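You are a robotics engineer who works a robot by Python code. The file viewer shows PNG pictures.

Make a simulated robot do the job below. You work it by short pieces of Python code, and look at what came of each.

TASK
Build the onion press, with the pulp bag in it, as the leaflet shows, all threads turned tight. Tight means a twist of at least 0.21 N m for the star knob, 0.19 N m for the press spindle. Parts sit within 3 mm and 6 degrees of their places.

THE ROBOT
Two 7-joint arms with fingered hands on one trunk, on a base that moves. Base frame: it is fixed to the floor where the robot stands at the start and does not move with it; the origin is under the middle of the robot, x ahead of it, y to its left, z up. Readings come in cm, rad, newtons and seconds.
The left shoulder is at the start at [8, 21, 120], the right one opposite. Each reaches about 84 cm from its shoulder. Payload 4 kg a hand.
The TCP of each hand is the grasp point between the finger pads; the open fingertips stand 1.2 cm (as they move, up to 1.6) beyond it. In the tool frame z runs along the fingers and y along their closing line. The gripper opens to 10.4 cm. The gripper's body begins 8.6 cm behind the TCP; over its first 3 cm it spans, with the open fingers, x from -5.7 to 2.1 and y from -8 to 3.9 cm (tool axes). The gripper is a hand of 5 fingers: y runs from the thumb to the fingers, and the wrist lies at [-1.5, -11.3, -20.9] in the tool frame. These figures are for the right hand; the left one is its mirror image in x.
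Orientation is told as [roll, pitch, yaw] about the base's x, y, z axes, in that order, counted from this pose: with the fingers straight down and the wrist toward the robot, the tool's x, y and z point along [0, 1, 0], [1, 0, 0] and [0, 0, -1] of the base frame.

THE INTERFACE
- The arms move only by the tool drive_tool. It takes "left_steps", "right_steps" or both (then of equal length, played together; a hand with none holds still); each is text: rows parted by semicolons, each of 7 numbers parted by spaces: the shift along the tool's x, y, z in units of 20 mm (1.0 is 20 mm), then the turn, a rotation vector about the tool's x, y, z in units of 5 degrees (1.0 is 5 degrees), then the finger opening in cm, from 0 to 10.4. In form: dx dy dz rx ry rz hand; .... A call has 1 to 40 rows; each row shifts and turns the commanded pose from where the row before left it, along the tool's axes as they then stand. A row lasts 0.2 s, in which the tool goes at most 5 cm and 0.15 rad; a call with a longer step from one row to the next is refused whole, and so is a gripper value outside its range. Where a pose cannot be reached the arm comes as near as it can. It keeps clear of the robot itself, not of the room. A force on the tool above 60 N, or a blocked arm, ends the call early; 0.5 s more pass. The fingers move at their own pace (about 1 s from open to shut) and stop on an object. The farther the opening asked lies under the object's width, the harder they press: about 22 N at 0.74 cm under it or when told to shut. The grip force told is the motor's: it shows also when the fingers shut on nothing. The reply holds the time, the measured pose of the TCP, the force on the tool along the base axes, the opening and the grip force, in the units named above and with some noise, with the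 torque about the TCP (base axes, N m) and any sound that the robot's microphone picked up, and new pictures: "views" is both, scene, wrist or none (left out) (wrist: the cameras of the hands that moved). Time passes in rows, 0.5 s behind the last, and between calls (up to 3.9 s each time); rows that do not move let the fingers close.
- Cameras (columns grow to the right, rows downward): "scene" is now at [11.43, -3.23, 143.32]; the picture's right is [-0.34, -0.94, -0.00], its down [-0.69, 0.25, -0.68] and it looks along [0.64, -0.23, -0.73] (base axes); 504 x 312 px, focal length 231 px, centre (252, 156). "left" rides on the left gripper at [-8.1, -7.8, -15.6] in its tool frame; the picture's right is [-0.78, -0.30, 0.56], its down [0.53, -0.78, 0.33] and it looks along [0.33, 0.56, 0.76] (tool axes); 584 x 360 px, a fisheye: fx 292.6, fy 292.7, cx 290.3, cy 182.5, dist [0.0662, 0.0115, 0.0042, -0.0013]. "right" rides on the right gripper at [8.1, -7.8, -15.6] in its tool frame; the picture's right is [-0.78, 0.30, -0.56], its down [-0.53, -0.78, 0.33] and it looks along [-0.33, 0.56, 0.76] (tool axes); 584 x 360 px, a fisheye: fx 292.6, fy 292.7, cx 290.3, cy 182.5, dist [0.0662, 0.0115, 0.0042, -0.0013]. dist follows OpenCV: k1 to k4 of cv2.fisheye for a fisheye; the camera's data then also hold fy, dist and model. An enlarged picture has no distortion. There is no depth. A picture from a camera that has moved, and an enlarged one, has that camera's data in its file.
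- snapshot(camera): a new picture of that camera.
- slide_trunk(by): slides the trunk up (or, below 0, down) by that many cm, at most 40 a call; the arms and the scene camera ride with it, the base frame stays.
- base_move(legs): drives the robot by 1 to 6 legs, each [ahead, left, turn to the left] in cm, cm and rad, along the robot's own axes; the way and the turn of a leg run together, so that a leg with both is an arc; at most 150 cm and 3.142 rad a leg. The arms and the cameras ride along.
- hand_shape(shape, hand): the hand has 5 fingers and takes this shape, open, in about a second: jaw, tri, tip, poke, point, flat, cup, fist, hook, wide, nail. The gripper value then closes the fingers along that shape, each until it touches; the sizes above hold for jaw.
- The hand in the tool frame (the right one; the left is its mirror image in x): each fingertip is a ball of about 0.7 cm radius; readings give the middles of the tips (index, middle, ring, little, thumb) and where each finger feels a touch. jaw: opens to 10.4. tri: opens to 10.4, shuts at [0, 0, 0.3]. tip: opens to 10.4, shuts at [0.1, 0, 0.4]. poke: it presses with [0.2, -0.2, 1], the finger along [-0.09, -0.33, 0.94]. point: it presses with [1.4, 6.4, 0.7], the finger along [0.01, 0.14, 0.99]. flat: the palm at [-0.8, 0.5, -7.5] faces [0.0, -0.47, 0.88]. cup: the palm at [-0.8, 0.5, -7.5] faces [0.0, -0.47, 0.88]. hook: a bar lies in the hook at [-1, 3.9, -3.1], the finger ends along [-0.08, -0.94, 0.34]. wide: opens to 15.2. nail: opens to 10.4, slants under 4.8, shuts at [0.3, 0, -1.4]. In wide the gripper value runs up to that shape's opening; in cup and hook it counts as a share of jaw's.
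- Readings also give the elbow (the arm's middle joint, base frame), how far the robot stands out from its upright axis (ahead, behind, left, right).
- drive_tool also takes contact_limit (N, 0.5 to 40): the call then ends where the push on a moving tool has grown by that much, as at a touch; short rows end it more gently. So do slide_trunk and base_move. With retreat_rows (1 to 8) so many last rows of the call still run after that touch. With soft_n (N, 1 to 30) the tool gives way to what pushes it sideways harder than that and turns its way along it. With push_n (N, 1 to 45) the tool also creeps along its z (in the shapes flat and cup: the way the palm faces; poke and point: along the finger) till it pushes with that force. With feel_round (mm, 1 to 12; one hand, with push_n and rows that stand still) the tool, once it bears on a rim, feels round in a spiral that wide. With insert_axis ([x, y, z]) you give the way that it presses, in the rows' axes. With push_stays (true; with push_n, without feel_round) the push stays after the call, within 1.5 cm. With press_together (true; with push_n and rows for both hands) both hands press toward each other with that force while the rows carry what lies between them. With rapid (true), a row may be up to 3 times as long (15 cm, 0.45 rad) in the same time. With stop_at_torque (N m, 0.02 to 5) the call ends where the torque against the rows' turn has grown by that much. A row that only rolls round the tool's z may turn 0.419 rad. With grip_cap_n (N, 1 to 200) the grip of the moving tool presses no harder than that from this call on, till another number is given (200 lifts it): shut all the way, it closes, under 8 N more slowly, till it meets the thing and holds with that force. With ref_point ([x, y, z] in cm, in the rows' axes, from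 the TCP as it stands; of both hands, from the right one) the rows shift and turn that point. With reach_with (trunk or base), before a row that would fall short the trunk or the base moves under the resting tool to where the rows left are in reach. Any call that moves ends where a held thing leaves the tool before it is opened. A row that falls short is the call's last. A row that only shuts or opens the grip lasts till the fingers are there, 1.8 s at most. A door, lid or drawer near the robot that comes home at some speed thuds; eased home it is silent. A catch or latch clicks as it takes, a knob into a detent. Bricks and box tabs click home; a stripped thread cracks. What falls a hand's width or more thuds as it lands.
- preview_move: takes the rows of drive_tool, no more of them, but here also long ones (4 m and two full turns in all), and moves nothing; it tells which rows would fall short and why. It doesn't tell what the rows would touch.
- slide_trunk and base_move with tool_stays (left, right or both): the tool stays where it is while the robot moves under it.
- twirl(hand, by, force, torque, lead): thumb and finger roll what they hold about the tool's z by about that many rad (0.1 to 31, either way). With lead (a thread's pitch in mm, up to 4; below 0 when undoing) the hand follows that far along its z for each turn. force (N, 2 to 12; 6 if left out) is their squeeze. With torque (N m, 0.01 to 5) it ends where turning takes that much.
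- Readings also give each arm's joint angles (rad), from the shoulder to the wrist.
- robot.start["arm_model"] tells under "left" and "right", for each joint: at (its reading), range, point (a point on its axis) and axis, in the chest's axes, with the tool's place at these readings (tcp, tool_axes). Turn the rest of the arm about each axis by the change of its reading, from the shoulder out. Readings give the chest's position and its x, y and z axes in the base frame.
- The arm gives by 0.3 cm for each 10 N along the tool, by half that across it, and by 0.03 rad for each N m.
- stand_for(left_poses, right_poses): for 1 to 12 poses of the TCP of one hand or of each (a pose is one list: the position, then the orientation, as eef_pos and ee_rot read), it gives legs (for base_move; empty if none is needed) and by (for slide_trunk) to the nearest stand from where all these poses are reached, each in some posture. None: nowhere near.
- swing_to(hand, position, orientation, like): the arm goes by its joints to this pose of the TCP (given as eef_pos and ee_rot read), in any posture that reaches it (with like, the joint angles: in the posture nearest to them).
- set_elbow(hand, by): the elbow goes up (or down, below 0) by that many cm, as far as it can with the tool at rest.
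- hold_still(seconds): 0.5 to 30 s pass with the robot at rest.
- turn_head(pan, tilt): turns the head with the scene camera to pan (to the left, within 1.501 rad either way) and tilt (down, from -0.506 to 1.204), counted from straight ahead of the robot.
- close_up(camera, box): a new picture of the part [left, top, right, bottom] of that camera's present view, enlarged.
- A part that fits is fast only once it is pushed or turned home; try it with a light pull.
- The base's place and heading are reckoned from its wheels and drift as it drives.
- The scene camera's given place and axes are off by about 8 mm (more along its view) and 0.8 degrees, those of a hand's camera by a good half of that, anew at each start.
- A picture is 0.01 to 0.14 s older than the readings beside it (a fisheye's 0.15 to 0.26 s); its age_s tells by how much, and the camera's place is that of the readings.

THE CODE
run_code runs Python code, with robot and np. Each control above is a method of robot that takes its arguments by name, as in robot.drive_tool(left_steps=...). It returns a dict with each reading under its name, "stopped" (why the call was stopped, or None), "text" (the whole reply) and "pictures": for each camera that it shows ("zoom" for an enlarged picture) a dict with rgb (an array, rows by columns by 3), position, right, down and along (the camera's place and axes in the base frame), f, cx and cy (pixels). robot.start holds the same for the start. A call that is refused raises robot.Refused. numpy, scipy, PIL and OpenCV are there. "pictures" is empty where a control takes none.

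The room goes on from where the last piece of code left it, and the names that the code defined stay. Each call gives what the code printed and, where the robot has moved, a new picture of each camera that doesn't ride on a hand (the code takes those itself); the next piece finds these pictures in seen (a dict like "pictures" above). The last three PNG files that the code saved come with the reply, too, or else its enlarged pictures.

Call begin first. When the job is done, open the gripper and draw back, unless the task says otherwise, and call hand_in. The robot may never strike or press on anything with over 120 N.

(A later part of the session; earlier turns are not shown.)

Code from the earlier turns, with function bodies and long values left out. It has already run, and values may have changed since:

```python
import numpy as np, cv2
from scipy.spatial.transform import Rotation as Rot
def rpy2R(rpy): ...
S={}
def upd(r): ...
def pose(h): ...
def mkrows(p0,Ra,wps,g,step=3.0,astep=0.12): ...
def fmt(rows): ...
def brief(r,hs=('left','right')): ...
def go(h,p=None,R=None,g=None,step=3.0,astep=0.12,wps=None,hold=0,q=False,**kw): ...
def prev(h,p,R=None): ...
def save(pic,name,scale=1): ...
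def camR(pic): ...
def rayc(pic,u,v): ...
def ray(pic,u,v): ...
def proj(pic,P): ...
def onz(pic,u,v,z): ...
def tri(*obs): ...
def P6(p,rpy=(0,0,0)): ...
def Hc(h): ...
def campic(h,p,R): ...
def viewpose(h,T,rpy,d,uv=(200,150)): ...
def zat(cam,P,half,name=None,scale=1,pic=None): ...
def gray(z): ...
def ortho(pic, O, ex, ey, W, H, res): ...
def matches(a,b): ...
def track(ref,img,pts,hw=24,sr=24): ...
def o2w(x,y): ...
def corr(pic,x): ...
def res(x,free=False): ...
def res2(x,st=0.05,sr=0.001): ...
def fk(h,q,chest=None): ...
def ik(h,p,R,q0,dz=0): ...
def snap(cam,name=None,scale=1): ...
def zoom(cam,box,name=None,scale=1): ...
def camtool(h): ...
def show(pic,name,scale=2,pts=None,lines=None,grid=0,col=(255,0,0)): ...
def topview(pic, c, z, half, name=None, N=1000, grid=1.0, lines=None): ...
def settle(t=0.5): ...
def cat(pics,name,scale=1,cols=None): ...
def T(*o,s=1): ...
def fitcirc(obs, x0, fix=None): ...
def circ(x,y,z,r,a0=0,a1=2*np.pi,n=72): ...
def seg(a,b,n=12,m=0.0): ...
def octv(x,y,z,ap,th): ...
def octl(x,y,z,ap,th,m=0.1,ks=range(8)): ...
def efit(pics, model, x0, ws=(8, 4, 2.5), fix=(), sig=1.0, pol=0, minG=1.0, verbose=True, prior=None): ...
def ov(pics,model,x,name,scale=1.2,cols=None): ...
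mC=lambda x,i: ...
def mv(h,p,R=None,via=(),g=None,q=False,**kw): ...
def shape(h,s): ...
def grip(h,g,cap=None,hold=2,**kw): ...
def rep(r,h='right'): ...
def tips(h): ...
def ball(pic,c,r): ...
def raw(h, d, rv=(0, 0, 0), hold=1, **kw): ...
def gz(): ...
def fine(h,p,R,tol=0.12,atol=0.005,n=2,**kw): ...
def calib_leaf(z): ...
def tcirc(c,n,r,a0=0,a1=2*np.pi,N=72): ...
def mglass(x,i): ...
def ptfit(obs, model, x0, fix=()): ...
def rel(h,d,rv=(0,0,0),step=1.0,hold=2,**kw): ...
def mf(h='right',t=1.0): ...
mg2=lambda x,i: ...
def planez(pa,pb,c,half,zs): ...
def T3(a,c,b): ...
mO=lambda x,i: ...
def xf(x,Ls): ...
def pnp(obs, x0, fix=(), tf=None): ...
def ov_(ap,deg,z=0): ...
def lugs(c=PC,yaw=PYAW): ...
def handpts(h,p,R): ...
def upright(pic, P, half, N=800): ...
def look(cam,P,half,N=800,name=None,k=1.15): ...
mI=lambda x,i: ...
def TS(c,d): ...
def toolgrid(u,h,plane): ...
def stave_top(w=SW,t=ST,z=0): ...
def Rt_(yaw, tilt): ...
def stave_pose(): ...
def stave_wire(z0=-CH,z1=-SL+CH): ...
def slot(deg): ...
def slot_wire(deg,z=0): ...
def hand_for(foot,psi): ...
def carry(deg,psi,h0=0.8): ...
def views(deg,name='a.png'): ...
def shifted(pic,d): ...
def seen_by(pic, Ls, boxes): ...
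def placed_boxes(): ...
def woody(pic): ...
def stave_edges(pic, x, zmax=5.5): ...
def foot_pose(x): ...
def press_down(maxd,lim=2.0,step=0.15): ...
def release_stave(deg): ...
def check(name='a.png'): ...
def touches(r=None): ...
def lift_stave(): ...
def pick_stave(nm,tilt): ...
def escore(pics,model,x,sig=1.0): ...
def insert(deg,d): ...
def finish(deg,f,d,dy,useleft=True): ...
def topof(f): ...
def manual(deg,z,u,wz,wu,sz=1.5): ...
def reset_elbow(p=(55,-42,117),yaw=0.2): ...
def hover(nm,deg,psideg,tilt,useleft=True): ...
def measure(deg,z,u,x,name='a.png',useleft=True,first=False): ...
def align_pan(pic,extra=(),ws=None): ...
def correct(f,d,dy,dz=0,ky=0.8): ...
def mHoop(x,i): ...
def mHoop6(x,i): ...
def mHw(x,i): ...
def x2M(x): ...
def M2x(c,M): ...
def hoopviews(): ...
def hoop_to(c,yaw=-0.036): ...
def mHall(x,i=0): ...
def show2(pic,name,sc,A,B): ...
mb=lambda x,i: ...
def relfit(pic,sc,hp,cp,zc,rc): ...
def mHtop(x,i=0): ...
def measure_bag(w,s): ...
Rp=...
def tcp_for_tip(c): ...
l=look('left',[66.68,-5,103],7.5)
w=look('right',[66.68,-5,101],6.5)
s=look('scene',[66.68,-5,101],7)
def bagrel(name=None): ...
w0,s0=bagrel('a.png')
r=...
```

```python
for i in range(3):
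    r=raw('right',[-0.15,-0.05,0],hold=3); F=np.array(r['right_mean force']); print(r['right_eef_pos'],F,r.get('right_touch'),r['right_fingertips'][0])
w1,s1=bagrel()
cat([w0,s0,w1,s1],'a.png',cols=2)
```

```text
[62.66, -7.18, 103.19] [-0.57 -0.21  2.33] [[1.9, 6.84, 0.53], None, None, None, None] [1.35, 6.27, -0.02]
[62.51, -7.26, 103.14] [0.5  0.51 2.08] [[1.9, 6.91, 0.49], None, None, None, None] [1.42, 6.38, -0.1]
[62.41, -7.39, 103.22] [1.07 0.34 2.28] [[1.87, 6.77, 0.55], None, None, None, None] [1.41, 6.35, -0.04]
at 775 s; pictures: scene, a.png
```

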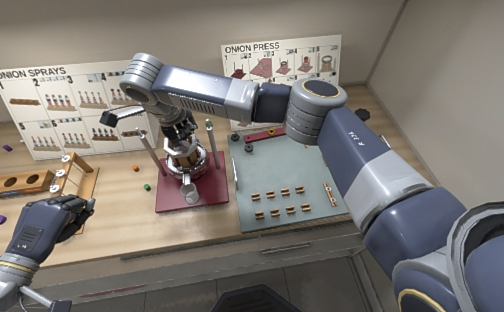

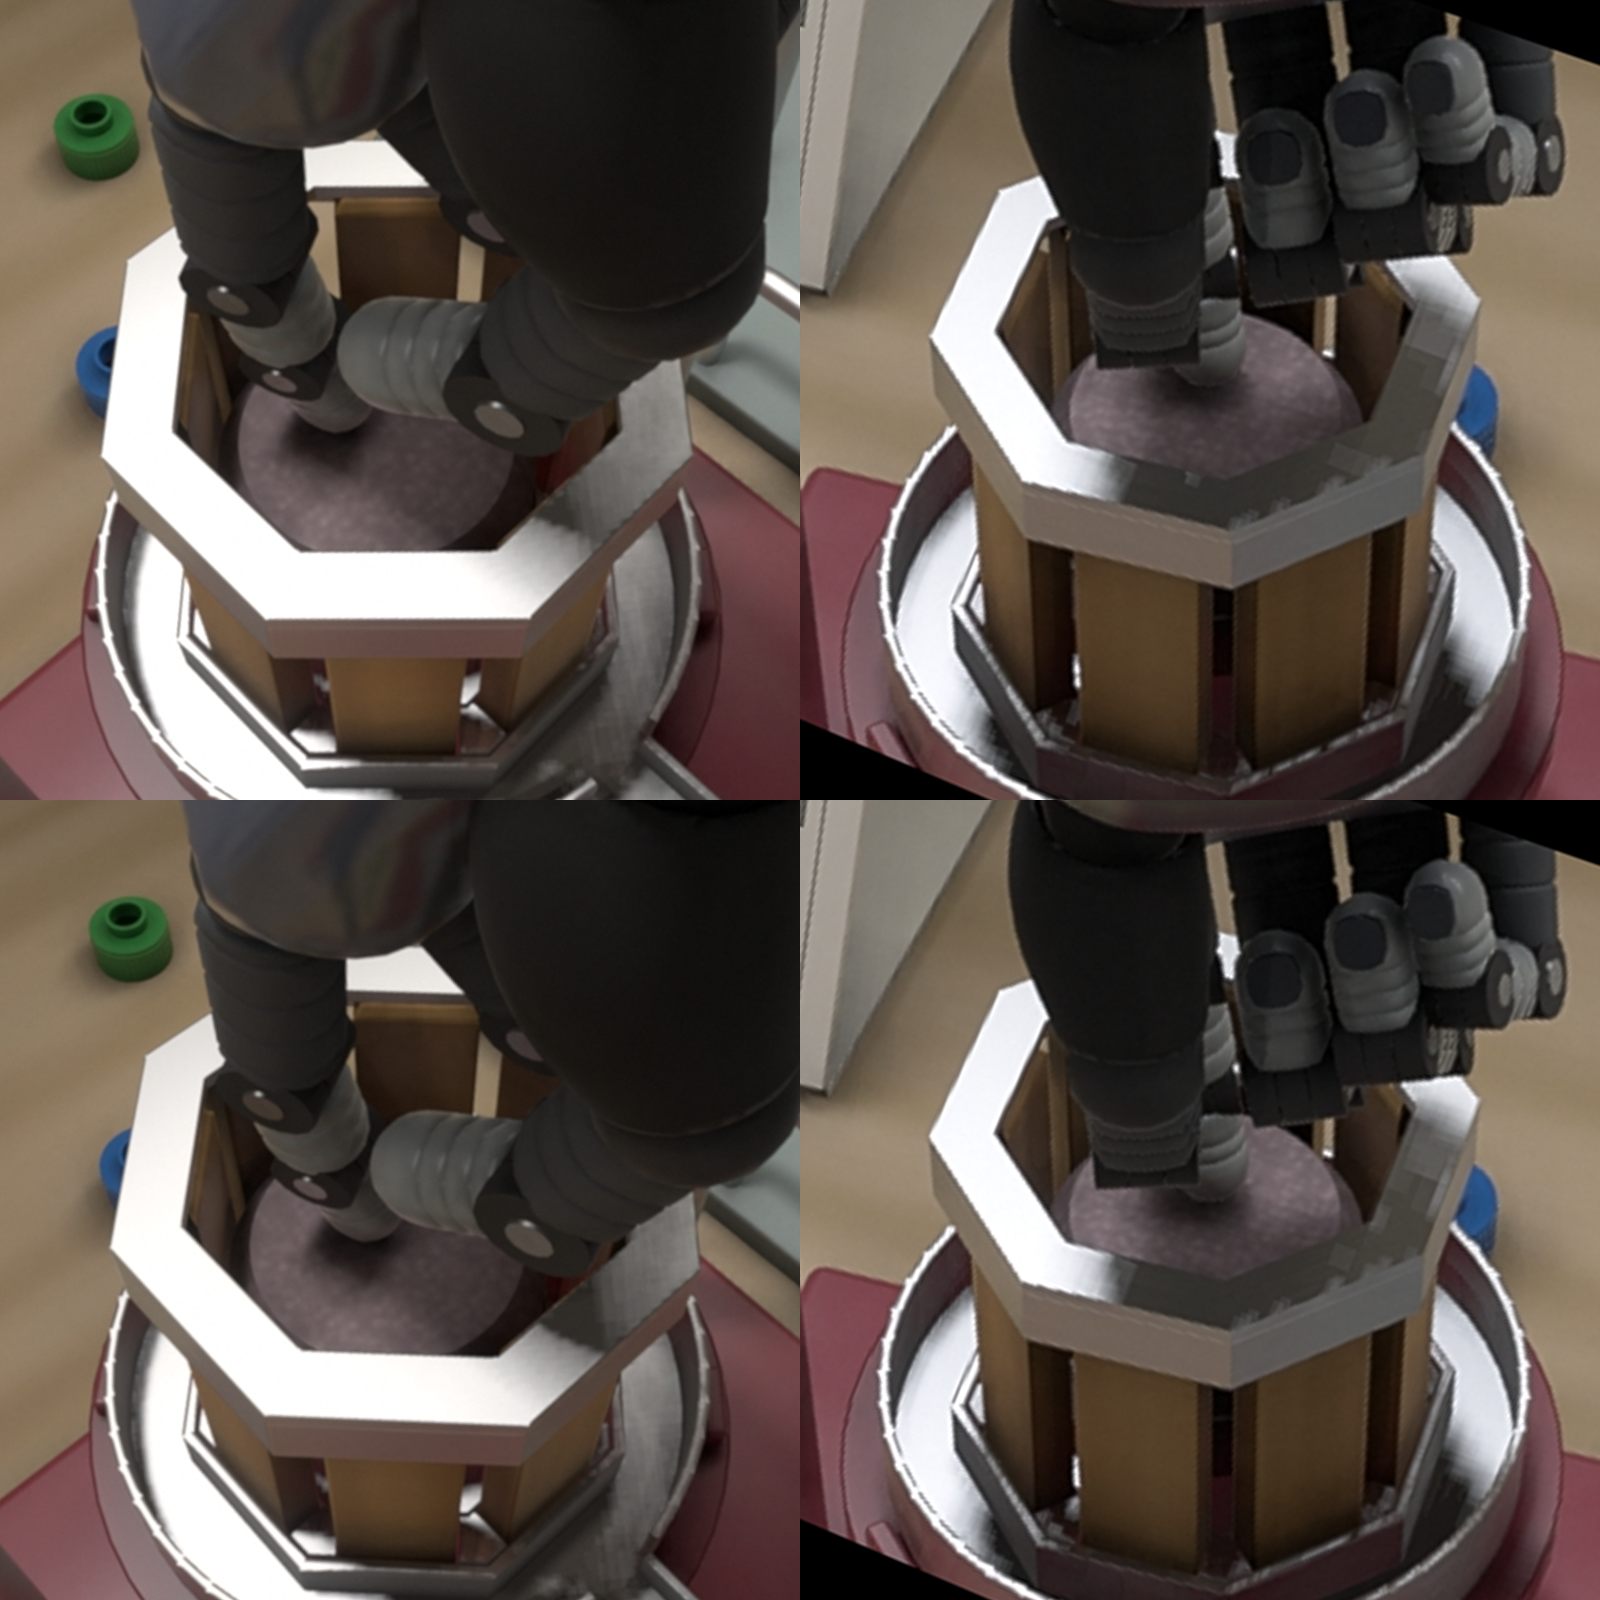

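```python
def bagm(w,s):
    xh=efit([w],lambda x,i:octl(x[0],x[1],102.1,4.38,-0.038,ks=[0,1,2,3,4]),[66.7,-5],ws=(14,8,4,2),verbose=False)
    xb=efit([w],lambda x,i:[circ(x[0],x[1],99.25,2.4,0.2,2.0),circ(x[0],x[1],99.25,2.4,2.7,3.6)],xh+[0.2,0.08],ws=(16,10,5,3),verbose=False)
    print('wrist hoop',xh,'bag-hoop',xb-xh); a=show(w,None,0.8,lines=[circ(xb[0],xb[1],99.25,2.4)])
    xh=efit([s],lambda x,i:octl(x[0],x[1],102.1,4.38,-0.038,ks=[2,3,6,7]),[66.7,-5.08],ws=(14,8,4,2),verbose=False)
    xb=efit([s],lambda x,i:[circ(x[0],x[1],99.25,2.4,1.2,2.1),circ(x[0],x[1],99.25,2.4,-1.5,-0.1)],xh+[0.2,0.08],ws=(16,10,5,3),verbose=False)
    print('scene hoop',xh,'bag-hoop',xb-xh); b=show(s,None,0.8,lines=[circ(xb[0],xb[1],99.25,2.4)]); return [a,b]
A=bagm(w0,s0); B=bagm(w1,s1)
for i in range(2):
    r=raw('right',[-0.15,-0.05,-0.02],hold=3); F=np.array(r['right_mean force']); print(r['right_eef_pos'],F,r.get('right_touch'),r['right_fingertips'][0])
w1,s1=bagrel(); C=bagm(w1,s1); cat(B+C,'a.png',cols=2)
```

```text
wrist hoop [66.837 -5.074] bag-hoop [0.351 0.153]
scene hoop [66.729 -5.107] bag-hoop [0.378 0.128]
wrist hoop [66.658 -5.163] bag-hoop [0.355 0.149]
scene hoop [66.714 -5.099] bag-hoop [0.372 0.124]
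[62.28, -7.3, 103.19] [0.36 0.76 1.85] [[1.78, 6.7, 0.63], None, None, None, None] [1.45, 6.16, 0.03]
[62.16, -7.4, 103.13] [0.75 0.05 3.56] [[1.89, 6.78, 0.43], None, None, None, None] [1.45, 6.16, 0.03]
wrist hoop [66.756 -5.031] bag-hoop [0.329 0.135]
scene hoop [66.709 -5.103] bag-hoop [0.359 0.121]
at 777 s; pictures: scene, a.png
```

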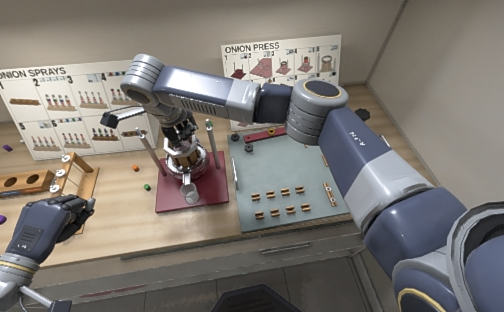

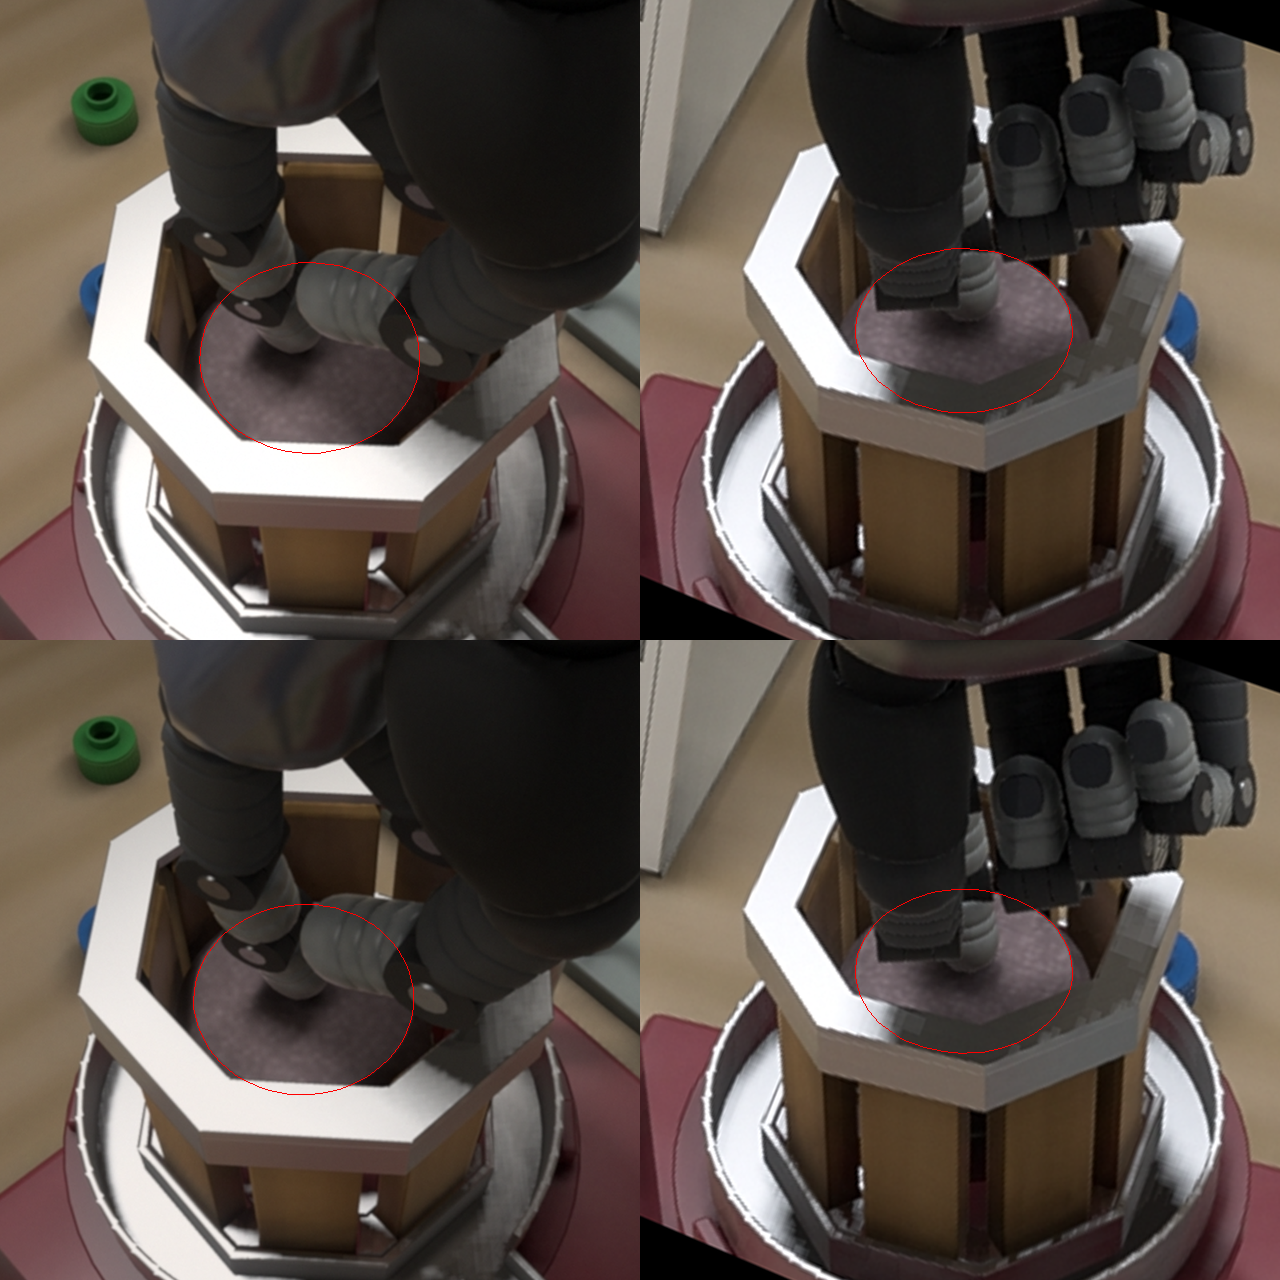

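```python
r=rel('right',[0,0,4],step=0.8)
TIP=np.array([1.4,6.25,-0.05])
Rp=Rot.from_rotvec([0,0,-0.1]).as_matrix()@Rot.from_rotvec([0,0.17,0]).as_matrix()@rpy2R([0,0,0])
prev('right',tcp_for_tip([68.0,-4.6,104]),Rp)
mv('right',tcp_for_tip([68.0,-4.6,104.3]),Rp,step=0.8,astep=0.06,contact_limit=3)
mv('right',tcp_for_tip([68.0,-4.6,100.7]),Rp,step=0.6,contact_limit=3)
settle(); print(S['right_fingertips'],tips('right')[0])
l=look('left',[66.68,-5,103],9); w1,s1=bagrel()
cat([l,w1,s1],'a.png',0.8)
```

```text
every row is in reach
right fingertips at the last pose, as now bent (base frame): [[67.9, -4.6, 104.0], [61.8, -6.4, 110.8], [61.5, -7.9, 111.5], [61.4, -9.1, 111.9], [65.2, -3.9, 107.2]]
right at [61.8, -5.38, 105.51] [-0.001, 0.178, -0.103] err [ 0.077 -0.003  0.202] elbow [48.94, -35.48, 123.52] q [-0.079, 1.368, -1.365, 1.306, 0.852, -1.641, 1.4] w 9.6 gf 0.1
right at [61.73, -5.34, 101.69] [-0.003, 0.165, -0.098] err [ 0.007  0.037 -0.018] elbow [48.82, -35.68, 121.84] q [-0.075, 1.318, -1.428, 1.297, 0.81, -1.571, 1.426] w 9.6 gf 0.1
[[1.45, 6.16, 0.03], [-1.09, -0.64, -5.72], [-2.49, -1.0, -6.35], [-3.76, -0.99, -6.66], [1.72, 3.03, -2.76]] [ 67.893  -4.491 100.644]
at 785 s; pictures: scene, a.png
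```

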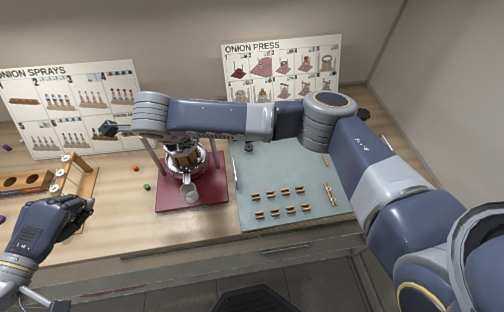

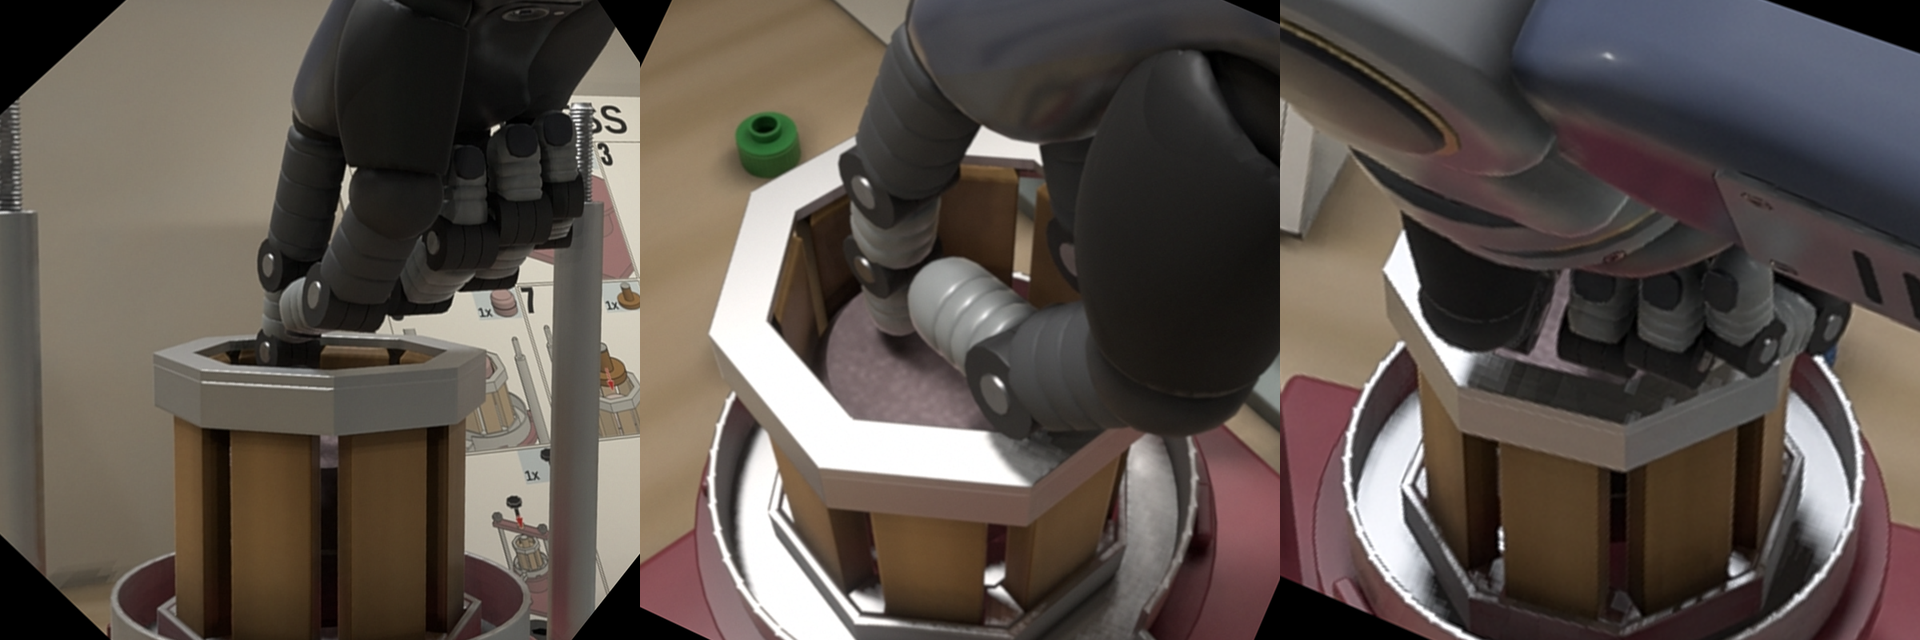

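```python
def bagw(name=None):
    w=look('right',[66.68,-5,101],6.5)
    xh=efit([w],lambda x,i:octl(x[0],x[1],102.1,4.38,-0.038,ks=[0,1,2,3]),[66.7,-5],ws=(14,8,4,2),verbose=False)
    xb=efit([w],lambda x,i:[circ(x[0],x[1],99.25,2.4,0.4,2.0)],xh+BG,ws=(12,8,5,3),verbose=False)
    print('wrist hoop',xh,'bag-hoop',xb-xh); return xb-xh,show(w,name,1,lines=[circ(xb[0],xb[1],99.25,2.4)]+octl(xh[0],xh[1],102.1,4.38,-0.038))
BG=np.array([0.33,0.13]); _,i0=bagw()
raw('right',[0.2,0,-0.2],hold=1)
for i in range(8):
    r=raw('right',[0,0,-0.08],hold=3); F=np.array(r['right_mean force']); print(r['right_eef_pos'],F,r.get('right_touch'),r['right_fingertips'][0])
    if F[2]>2.3: break
for i in range(3):
    r=raw('right',[-0.14,-0.05,0],hold=3); F=np.array(r['right_mean force']); print(r['right_eef_pos'],F,r.get('right_touch'),r['right_fingertips'][0])
BG=np.array([0.2,0.08]); d,i1=bagw(); cat([i0,i1],'a.png')
```

```text
wrist hoop [66.956 -4.991] bag-hoop [0.362 0.125]
[61.91, -5.22, 101.37] [-0.13 -0.13  0.07] None [1.45, 6.16, 0.03]
[61.85, -5.27, 101.3] [-0.09 -0.2  -0.19] None [1.45, 6.16, 0.03]
[62.04, -5.35, 101.29] [-0.25 -0.04 -0.19] None [1.45, 6.16, 0.03]
[61.92, -5.35, 101.2] [ 0.18 -0.34  0.05] [[1.31, 6.39, 0.65], None, None, None, None] [1.35, 6.14, -0.02]
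[61.9, -5.3, 101.17] [-0.35 -0.44  1.23] [[1.23, 6.6, 0.59], None, None, None, None] [1.39, 6.27, -0.04]
[61.95, -5.24, 101.12] [-0.14 -0.22  2.91] [[1.2, 6.8, 0.52], None, None, None, None] [1.37, 6.37, -0.11]
[61.84, -5.39, 101.08] [0.27 0.3  1.96] [[1.3, 6.81, 0.51], None, None, None, None] [1.42, 6.3, 0.03]
[61.65, -5.29, 101.07] [1.14 0.18 2.6 ] [[1.36, 6.61, 0.57], None, None, None, None] [1.42, 6.3, 0.03]
[61.55, -5.35, 101.17] [ 1.14 -0.03  2.2 ] [[1.34, 6.71, 0.59], None, None, None, None] [1.43, 6.21, 0.01]
wrist hoop [66.743 -4.899] bag-hoop [0.366 0.146]
at 794 s; pictures: scene, a.png
```

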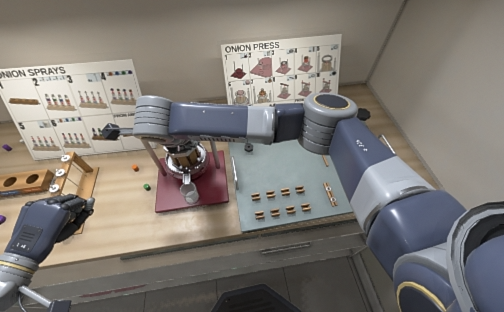

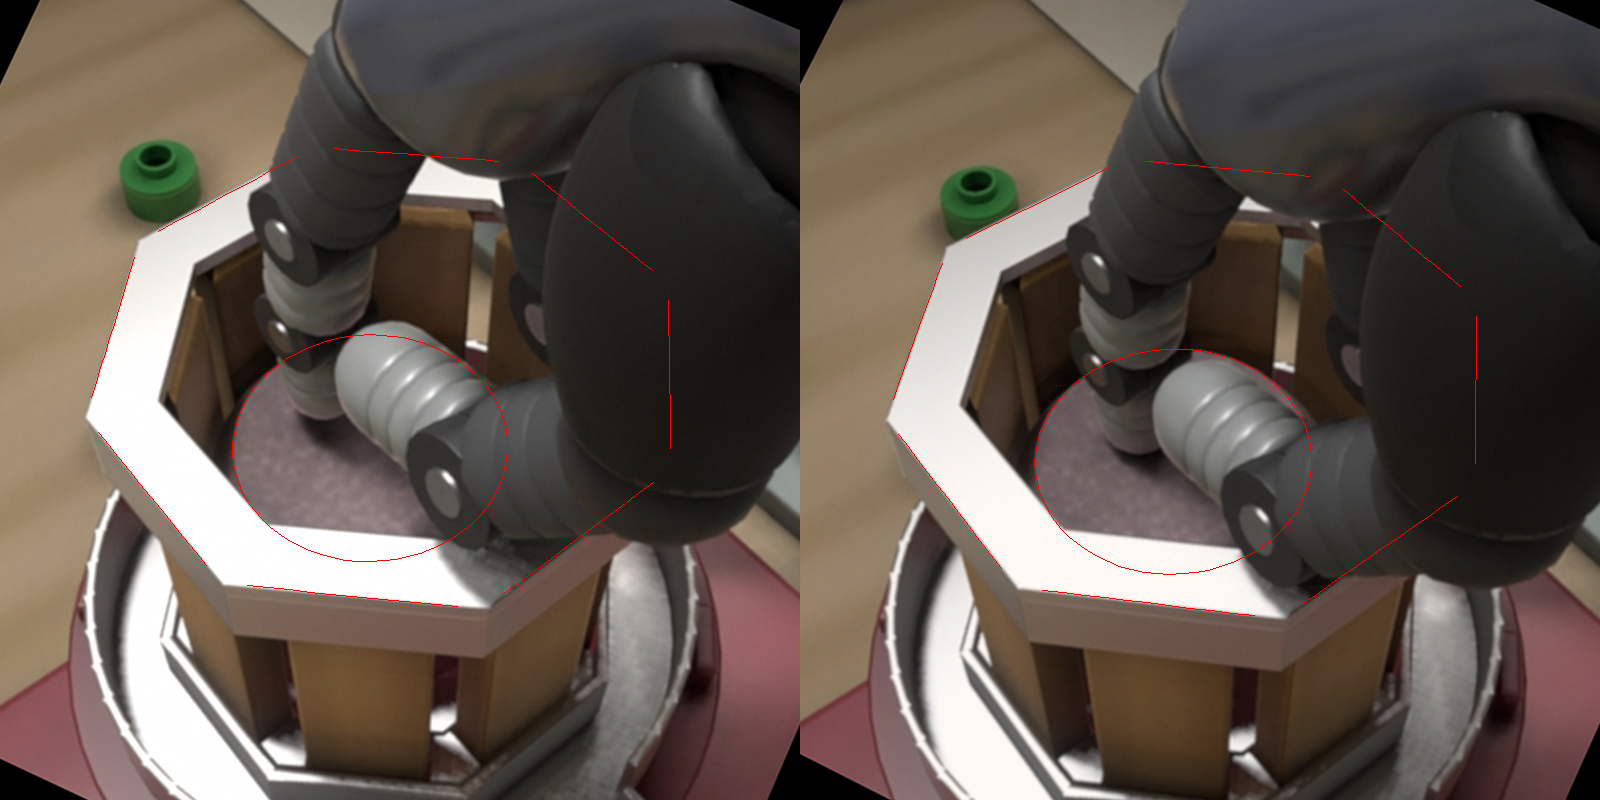

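```python
r=rel('right',[0,0,4],step=0.8); r=rel('right',[0,0,8],step=2)
mv('right',[66.7,-5,114],0.0)
shape('right','tri'); settle(); print(S['right_fingertips'])
TIP=np.array([0,-5.9,0.15])
Rp=Rot.from_rotvec([0,0,-0.25]).as_matrix()@Rot.from_rotvec([0,0.26,0]).as_matrix()@rpy2R([0,0,0])
for z in (113,100): prev('right',tcp_for_tip([68.2,-4.5,z]),Rp)
for nm,v in dict(ring=(-2.6,0,-3.9),ring2=(-2.6,3,-3.9),little=(-4.3,2.5,-4),side=(-5.8,0,-8),heel=(-5.7,-6,-12),idx=(0.9,6,0.4),cam=(8.1,-7.8,-15.6),wrist=(-1.5,-11.3,-20.9)).items(): print(nm,tcp_for_tip([68.2,-4.5,100.1])+Rp@np.array(v))
```

```text
right at [66.7, -4.98, 114.13] [0.002, 0.001, -0.003] err [0.   0.02 0.13] elbow [49.79, -35.39, 128.15] q [-0.08, 1.536, -1.319, 1.257, 0.834, -1.606, 1.239] w 0.0 gf 0.2
[[0.87, 5.89, 0.3], [-0.85, 5.79, 0.37], [-2.5, -0.7, -5.6], [-3.61, -0.83, -6.19], [-0.03, -5.99, 0.08]]
every row is in reach
right fingertips at the last pose, as now bent (base frame): [[79.4, -6.4, 109.8], [79.0, -8.1, 109.7], [73.9, -8.5, 117.2], [73.7, -9.6, 117.8], [68.1, -4.5, 113.0]]
every row is in reach
right fingertips at the last pose, as now bent (base frame): [[79.5, -6.4, 96.8], [79.0, -8.2, 96.7], [73.9, -8.5, 104.2], [73.7, -9.6, 104.8], [68.1, -4.5, 100.0]]
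ring [ 74.09   -8.687 102.497]
ring2 [ 76.899  -9.405 101.726]
little [ 76.035 -10.939 101.951]
side [ 74.32  -12.049 106.459]
heel [ 69.723 -10.772 111.867]
idx [79.503 -6.457 96.799]
cam [ 72.348   2.801 115.809]
wrist [ 68.016  -6.001 121.831]
at 801 s; pictures: scene
```

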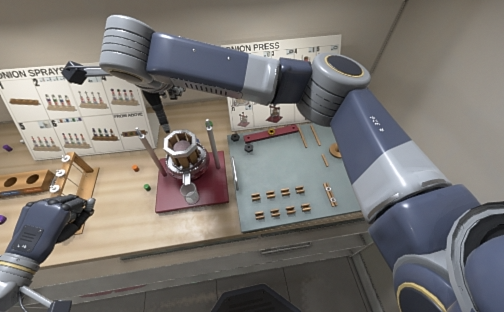

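```python
mv('right',tcp_for_tip([68.0,-4.5,113]),Rp,step=1.5,astep=0.08,contact_limit=4)
mv('right',tcp_for_tip([68.0,-4.5,103.5]),Rp,step=1.0,contact_limit=3)
settle(); print(S['right_fingertips'],tips('right')[4])
l=look('left',[68,-5,105],8); w1,s1=bagrel()
cat([l,w1,s1],'a.png',0.8); wr=snap('right','b.png',1.5)
```

```text
right at [73.53, -5.93, 111.57] [-0.001, 0.26, -0.252] err [-0.032 -0.01  -0.058] elbow [49.21, -29.29, 129.15] q [-0.286, 1.576, -1.253, 0.567, 0.962, -1.555, 1.054] w 9.79 gf 0.1
right at [73.5, -5.81, 102.17] [-0.001, 0.26, -0.252] err [-0.062  0.11   0.042] elbow [48.62, -29.38, 124.45] q [-0.286, 1.422, -1.309, 0.565, 0.925, -1.405, 1.108] w 9.79 gf 0.2
[[0.87, 5.89, 0.3], [-0.85, 5.79, 0.37], [-2.5, -0.7, -5.6], [-3.61, -0.83, -6.19], [-0.03, -5.99, 0.08]] [ 67.877  -4.401 103.613]
at 821 s; pictures: scene, a.png, b.png
```

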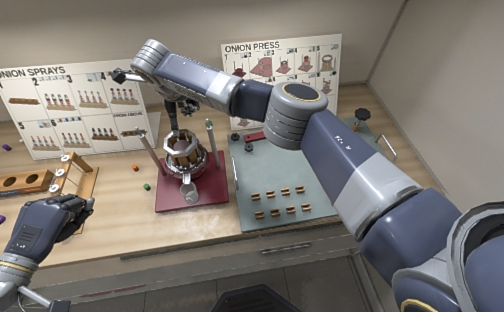

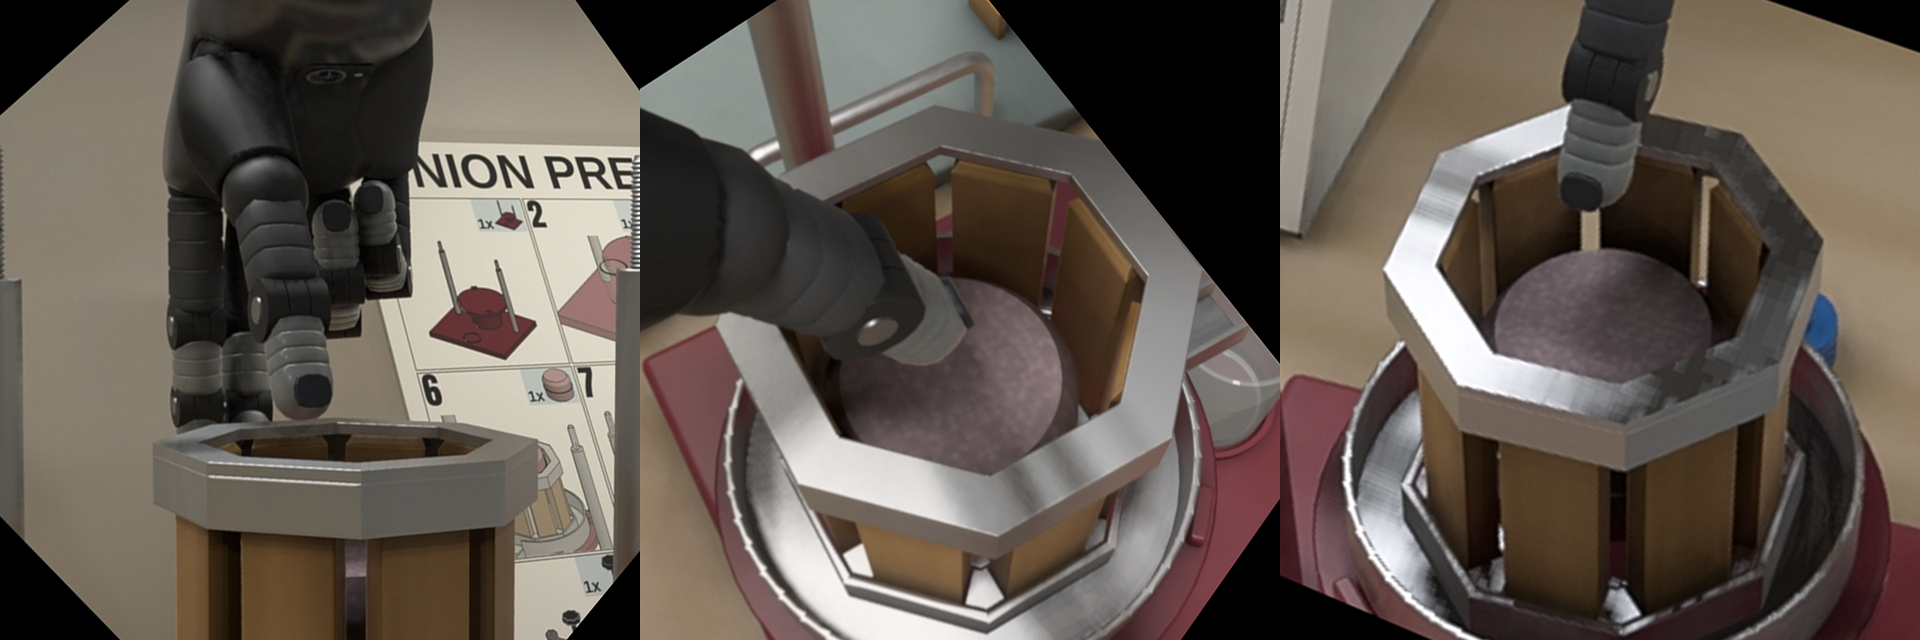

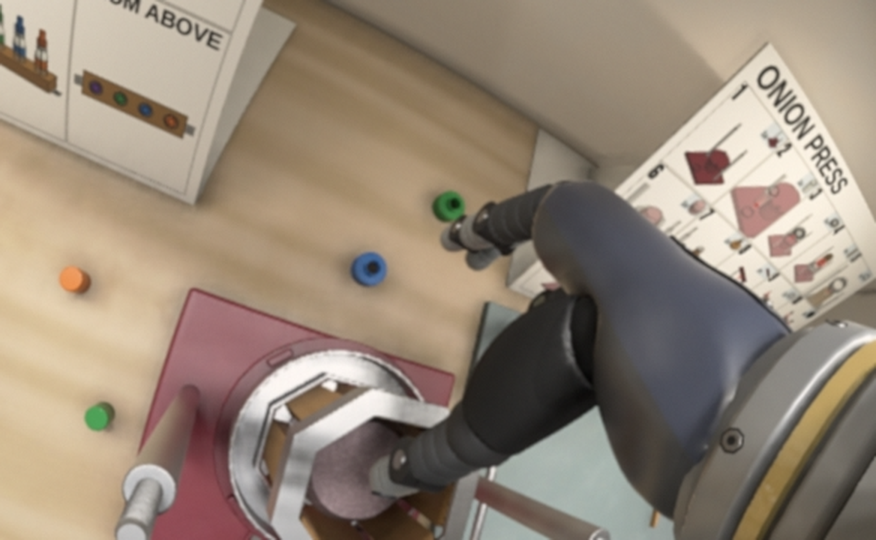

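```python
def bags(name=None):
    s=look('scene',[66.68,-5,100],7)
    xh=efit([s],lambda x,i:octl(x[0],x[1],102.1,4.38,-0.038,ks=[2,3,4,6,7]),[66.7,-5.08],ws=(14,8,4,2),verbose=False)
    xb=efit([s],lambda x,i:[circ(x[0],x[1],99.25,2.4,0.9,2.1),circ(x[0],x[1],99.25,2.4,-1.5,-0.3)],xh+BG,ws=(16,10,5,3),verbose=False)
    print('scene hoop',xh,'bag-hoop',xb-xh); return xb-xh,show(s,name,1,lines=[circ(xb[0],xb[1],99.25,2.4)])
BG=np.array([0.33,0.13]); _,i0=bags()
r,d,fm=press_down(3.1,lim=2.5,step=0.25); print(tips('right')[4])
for i in range(8):
    r=raw('right',[0,0,-0.08],hold=3); F=np.array(r['right_mean force']); print(r['right_eef_pos'],F,r.get('right_touch'),r['right_fingertips'][4])
    if F[2]>2.3: break
_,i1=bags(); w=look('right',[66.68,-5,101],6.5); cat([i0,i1,w],'a.png')
```

```text
scene hoop [66.722 -5.097] bag-hoop [0.363 0.137]
went 3.15 free F [-0.1  -0.36 -0.17]
[ 67.857  -4.361 100.463]
[73.57, -5.96, 98.99] [-0.01  0.16 -0.09] None [-0.03, -5.99, 0.08]
[73.72, -5.95, 98.92] [-0.11  0.03  0.1 ] None [-0.03, -5.99, 0.08]
[73.72, -5.94, 98.87] [-0.24 -0.18  0.61] [None, None, None, None, [0.33, -4.06, -2.6]] [0.11, -6.0, 0.2]
[73.57, -5.92, 98.74] [-0.52 -0.19  1.04] [None, None, None, None, [0.15, -5.77, 0.83]] [0.05, -5.98, 0.1]
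[73.51, -5.91, 98.76] [0.   0.35 1.61] [None, None, None, None, [-0.01, -5.82, 0.68]] [0.0, -5.94, 0.11]
[73.52, -5.93, 98.71] [0.31 0.33 3.56] [None, None, None, None, [0.06, -5.74, 0.67]] [0.0, -5.94, 0.11]
scene hoop [66.872 -5.153] bag-hoop [0.192 0.186]
at 836 s; pictures: scene
```

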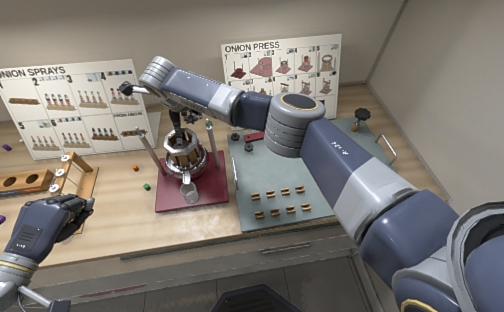

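```python
for i in range(3):
    r=raw('right',[-0.14,-0.05,0],hold=3); F=np.array(r['right_mean force']); print(r['right_eef_pos'],F,r.get('right_touch'),r['right_fingertips'][4])
BG=np.array([0.05,0.1]); _,i2=bags(); cat([i1,i2],'a.png')
```

```text
[73.42, -5.88, 98.64] [0.11 0.37 3.08] [None, None, None, None, [0.01, -5.76, 0.79]] [-0.06, -5.85, 0.23]
[73.34, -6.08, 98.85] [1.   0.82 3.04] [None, None, None, None, [0.06, -5.7, 0.81]] [0.15, -5.91, 0.18]
[73.12, -5.96, 98.7] [1.16 1.17 3.1 ] [None, None, None, None, [0.05, -5.81, 0.71]] [0.03, -5.96, 0.17]
scene hoop [66.882 -5.161] bag-hoop [0.114 0.022]
at 840 s; pictures: scene, a.png
```

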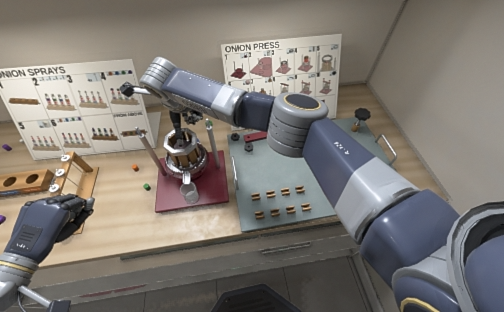

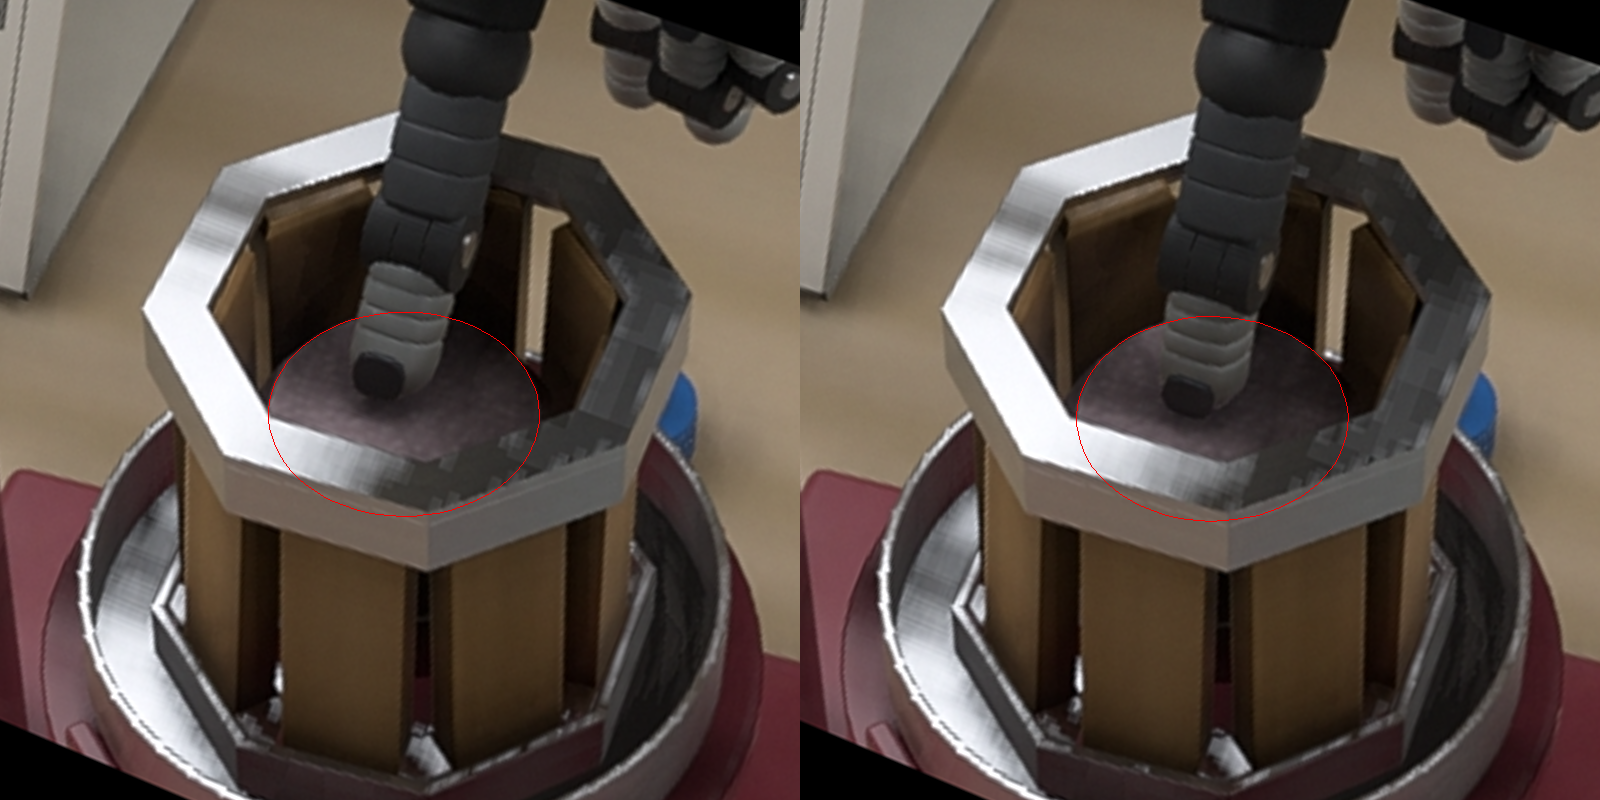

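```python
def bags(name=None):
    s=look('scene',[66.68,-5,100],7)
    xh=efit([s],lambda x,i:octl(x[0],x[1],102.1,4.38,-0.038,ks=[2,3,4,6,7]),[66.75,-5.12],ws=(14,8,4,2),verbose=False)
    xb=efit([s],lambda x,i:[circ(x[0],x[1],99.25,2.4,0.9,1.9),circ(x[0],x[1],99.25,2.4,-1.5,-0.3)],BGA,ws=(12,8,5,3),verbose=False)
    xp=efit([s],lambda x,i:[circ(x[0],x[1],95.25,5.98,1.2,2.9),circ(x[0],x[1],95.25,5.98,-2.8,-0.9)],[66.65,-5.1],ws=(8,4,2),verbose=False)
    print('scene hoop',xh,'bag',xb,'pan',xp); return xb,show(s,name,1,lines=[circ(xb[0],xb[1],99.25,2.4),circ(xp[0],xp[1],95.25,5.98)])
BGA=np.array([66.95,-5.13])
for i in range(2):
    r=raw('right',[-0.13,0.03,0],hold=3); F=np.array(r['right_mean force']); print(r['right_eef_pos'],F,r.get('right_touch'),r['right_fingertips'][4])
    BGA,i2=bags()
w=look('right',[66.68,-5,101],6.5); cat([i2,w],'a.png')
```

```text
[73.02, -5.91, 98.83] [ 0.34 -0.41  4.14] [None, None, None, None, [-0.03, -5.46, 0.7]] [-0.06, -5.77, 0.08]
scene hoop [66.86  -5.174] bag [67.019 -5.133] pan [66.689 -5.094]
[72.94, -5.91, 98.78] [ 0.07 -1.01  4.13] [None, None, None, None, [0.04, -5.49, 0.75]] [-0.06, -5.77, 0.08]
scene hoop [67.122 -5.171] bag [67.026 -5.12 ] pan [66.699 -5.088]
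at 848 s; pictures: scene, a.png
```

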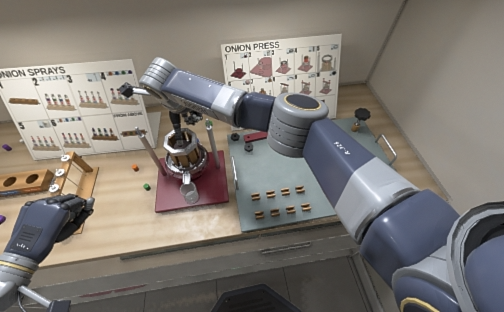

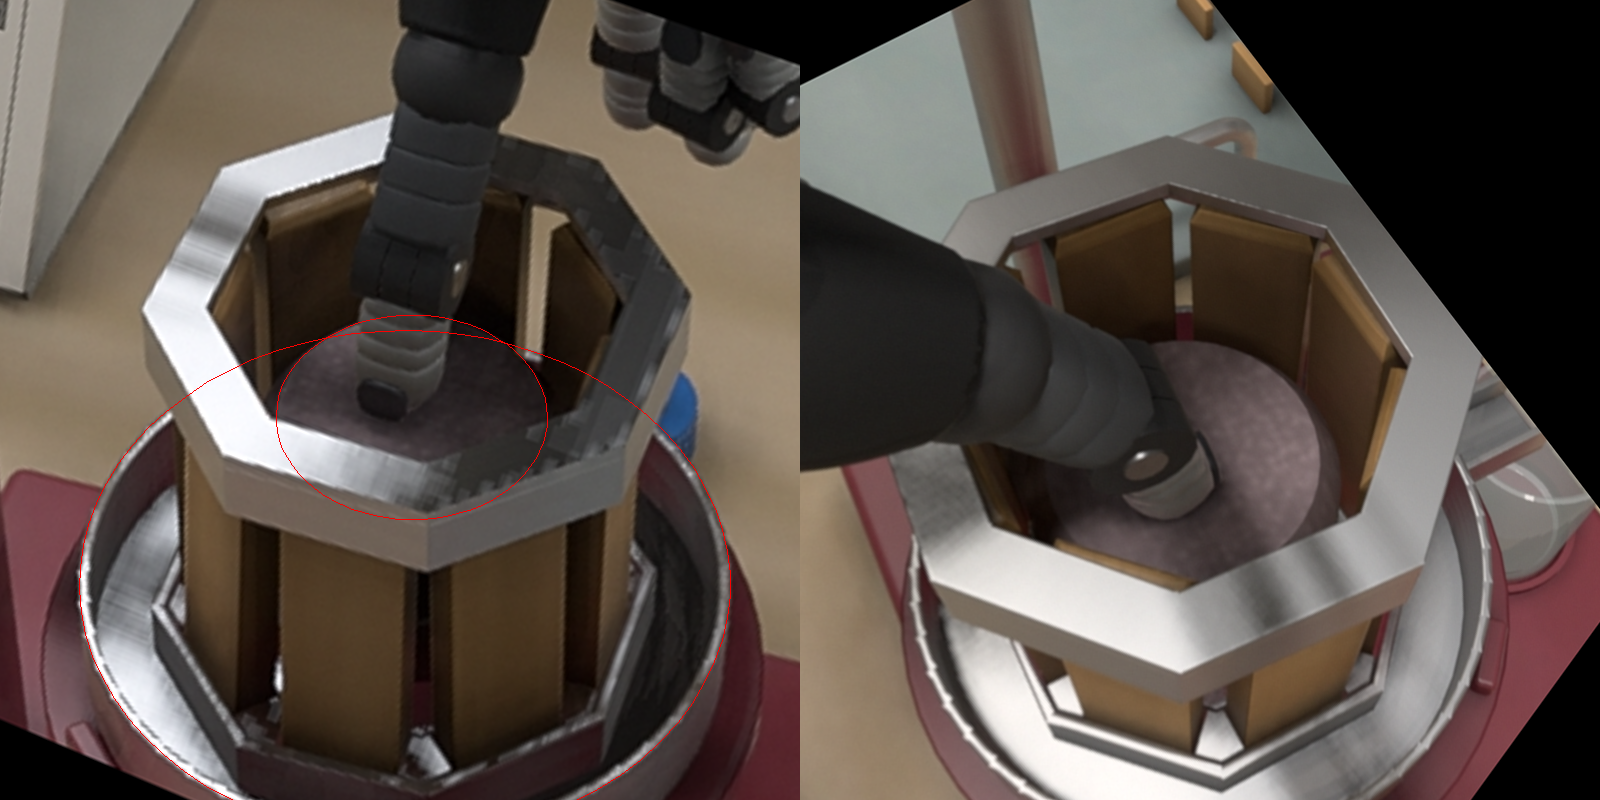

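```python
for i in range(4):
    r=raw('right',[-0.14,-0.01,0],hold=3); F=np.array(r['right_mean force']); print(r['right_eef_pos'],F,r.get('right_touch'),r['right_fingertips'][4])
    BGA,i2=bags()
    if BGA[0]<66.76 or F[2]>7: break
w=look('right',[66.68,-5,101],6.5); cat([i2,w],'a.png')
```

```text
[72.72, -6.11, 98.74] [ 1.01 -0.32  4.55] [None, None, None, None, [0.1, -5.58, 0.73]] [0.06, -5.59, 0.13]
scene hoop [66.931 -5.149] bag [67.006 -5.122] pan [66.687 -5.099]
[72.77, -6.01, 98.84] [1.53 0.14 3.76] [None, None, None, None, [0.11, -5.4, 0.68]] [0.06, -5.59, 0.13]
scene hoop [67.139 -5.175] bag [66.996 -5.123] pan [66.689 -5.092]
[72.54, -6.07, 98.81] [2.77 0.22 5.5 ] [None, None, None, None, [0.13, -5.39, 0.73]] [0.06, -5.48, 0.23]
scene hoop [67.114 -5.202] bag [66.959 -5.13 ] pan [66.676 -5.096]
[72.56, -6.02, 98.81] [1.88 0.07 4.05] [None, None, None, None, [0.08, -5.48, 0.74]] [0.12, -5.45, 0.13]
scene hoop [67.102 -5.175] bag [66.793 -5.126] pan [66.666 -5.097]
at 863 s; pictures: scene, a.png
```

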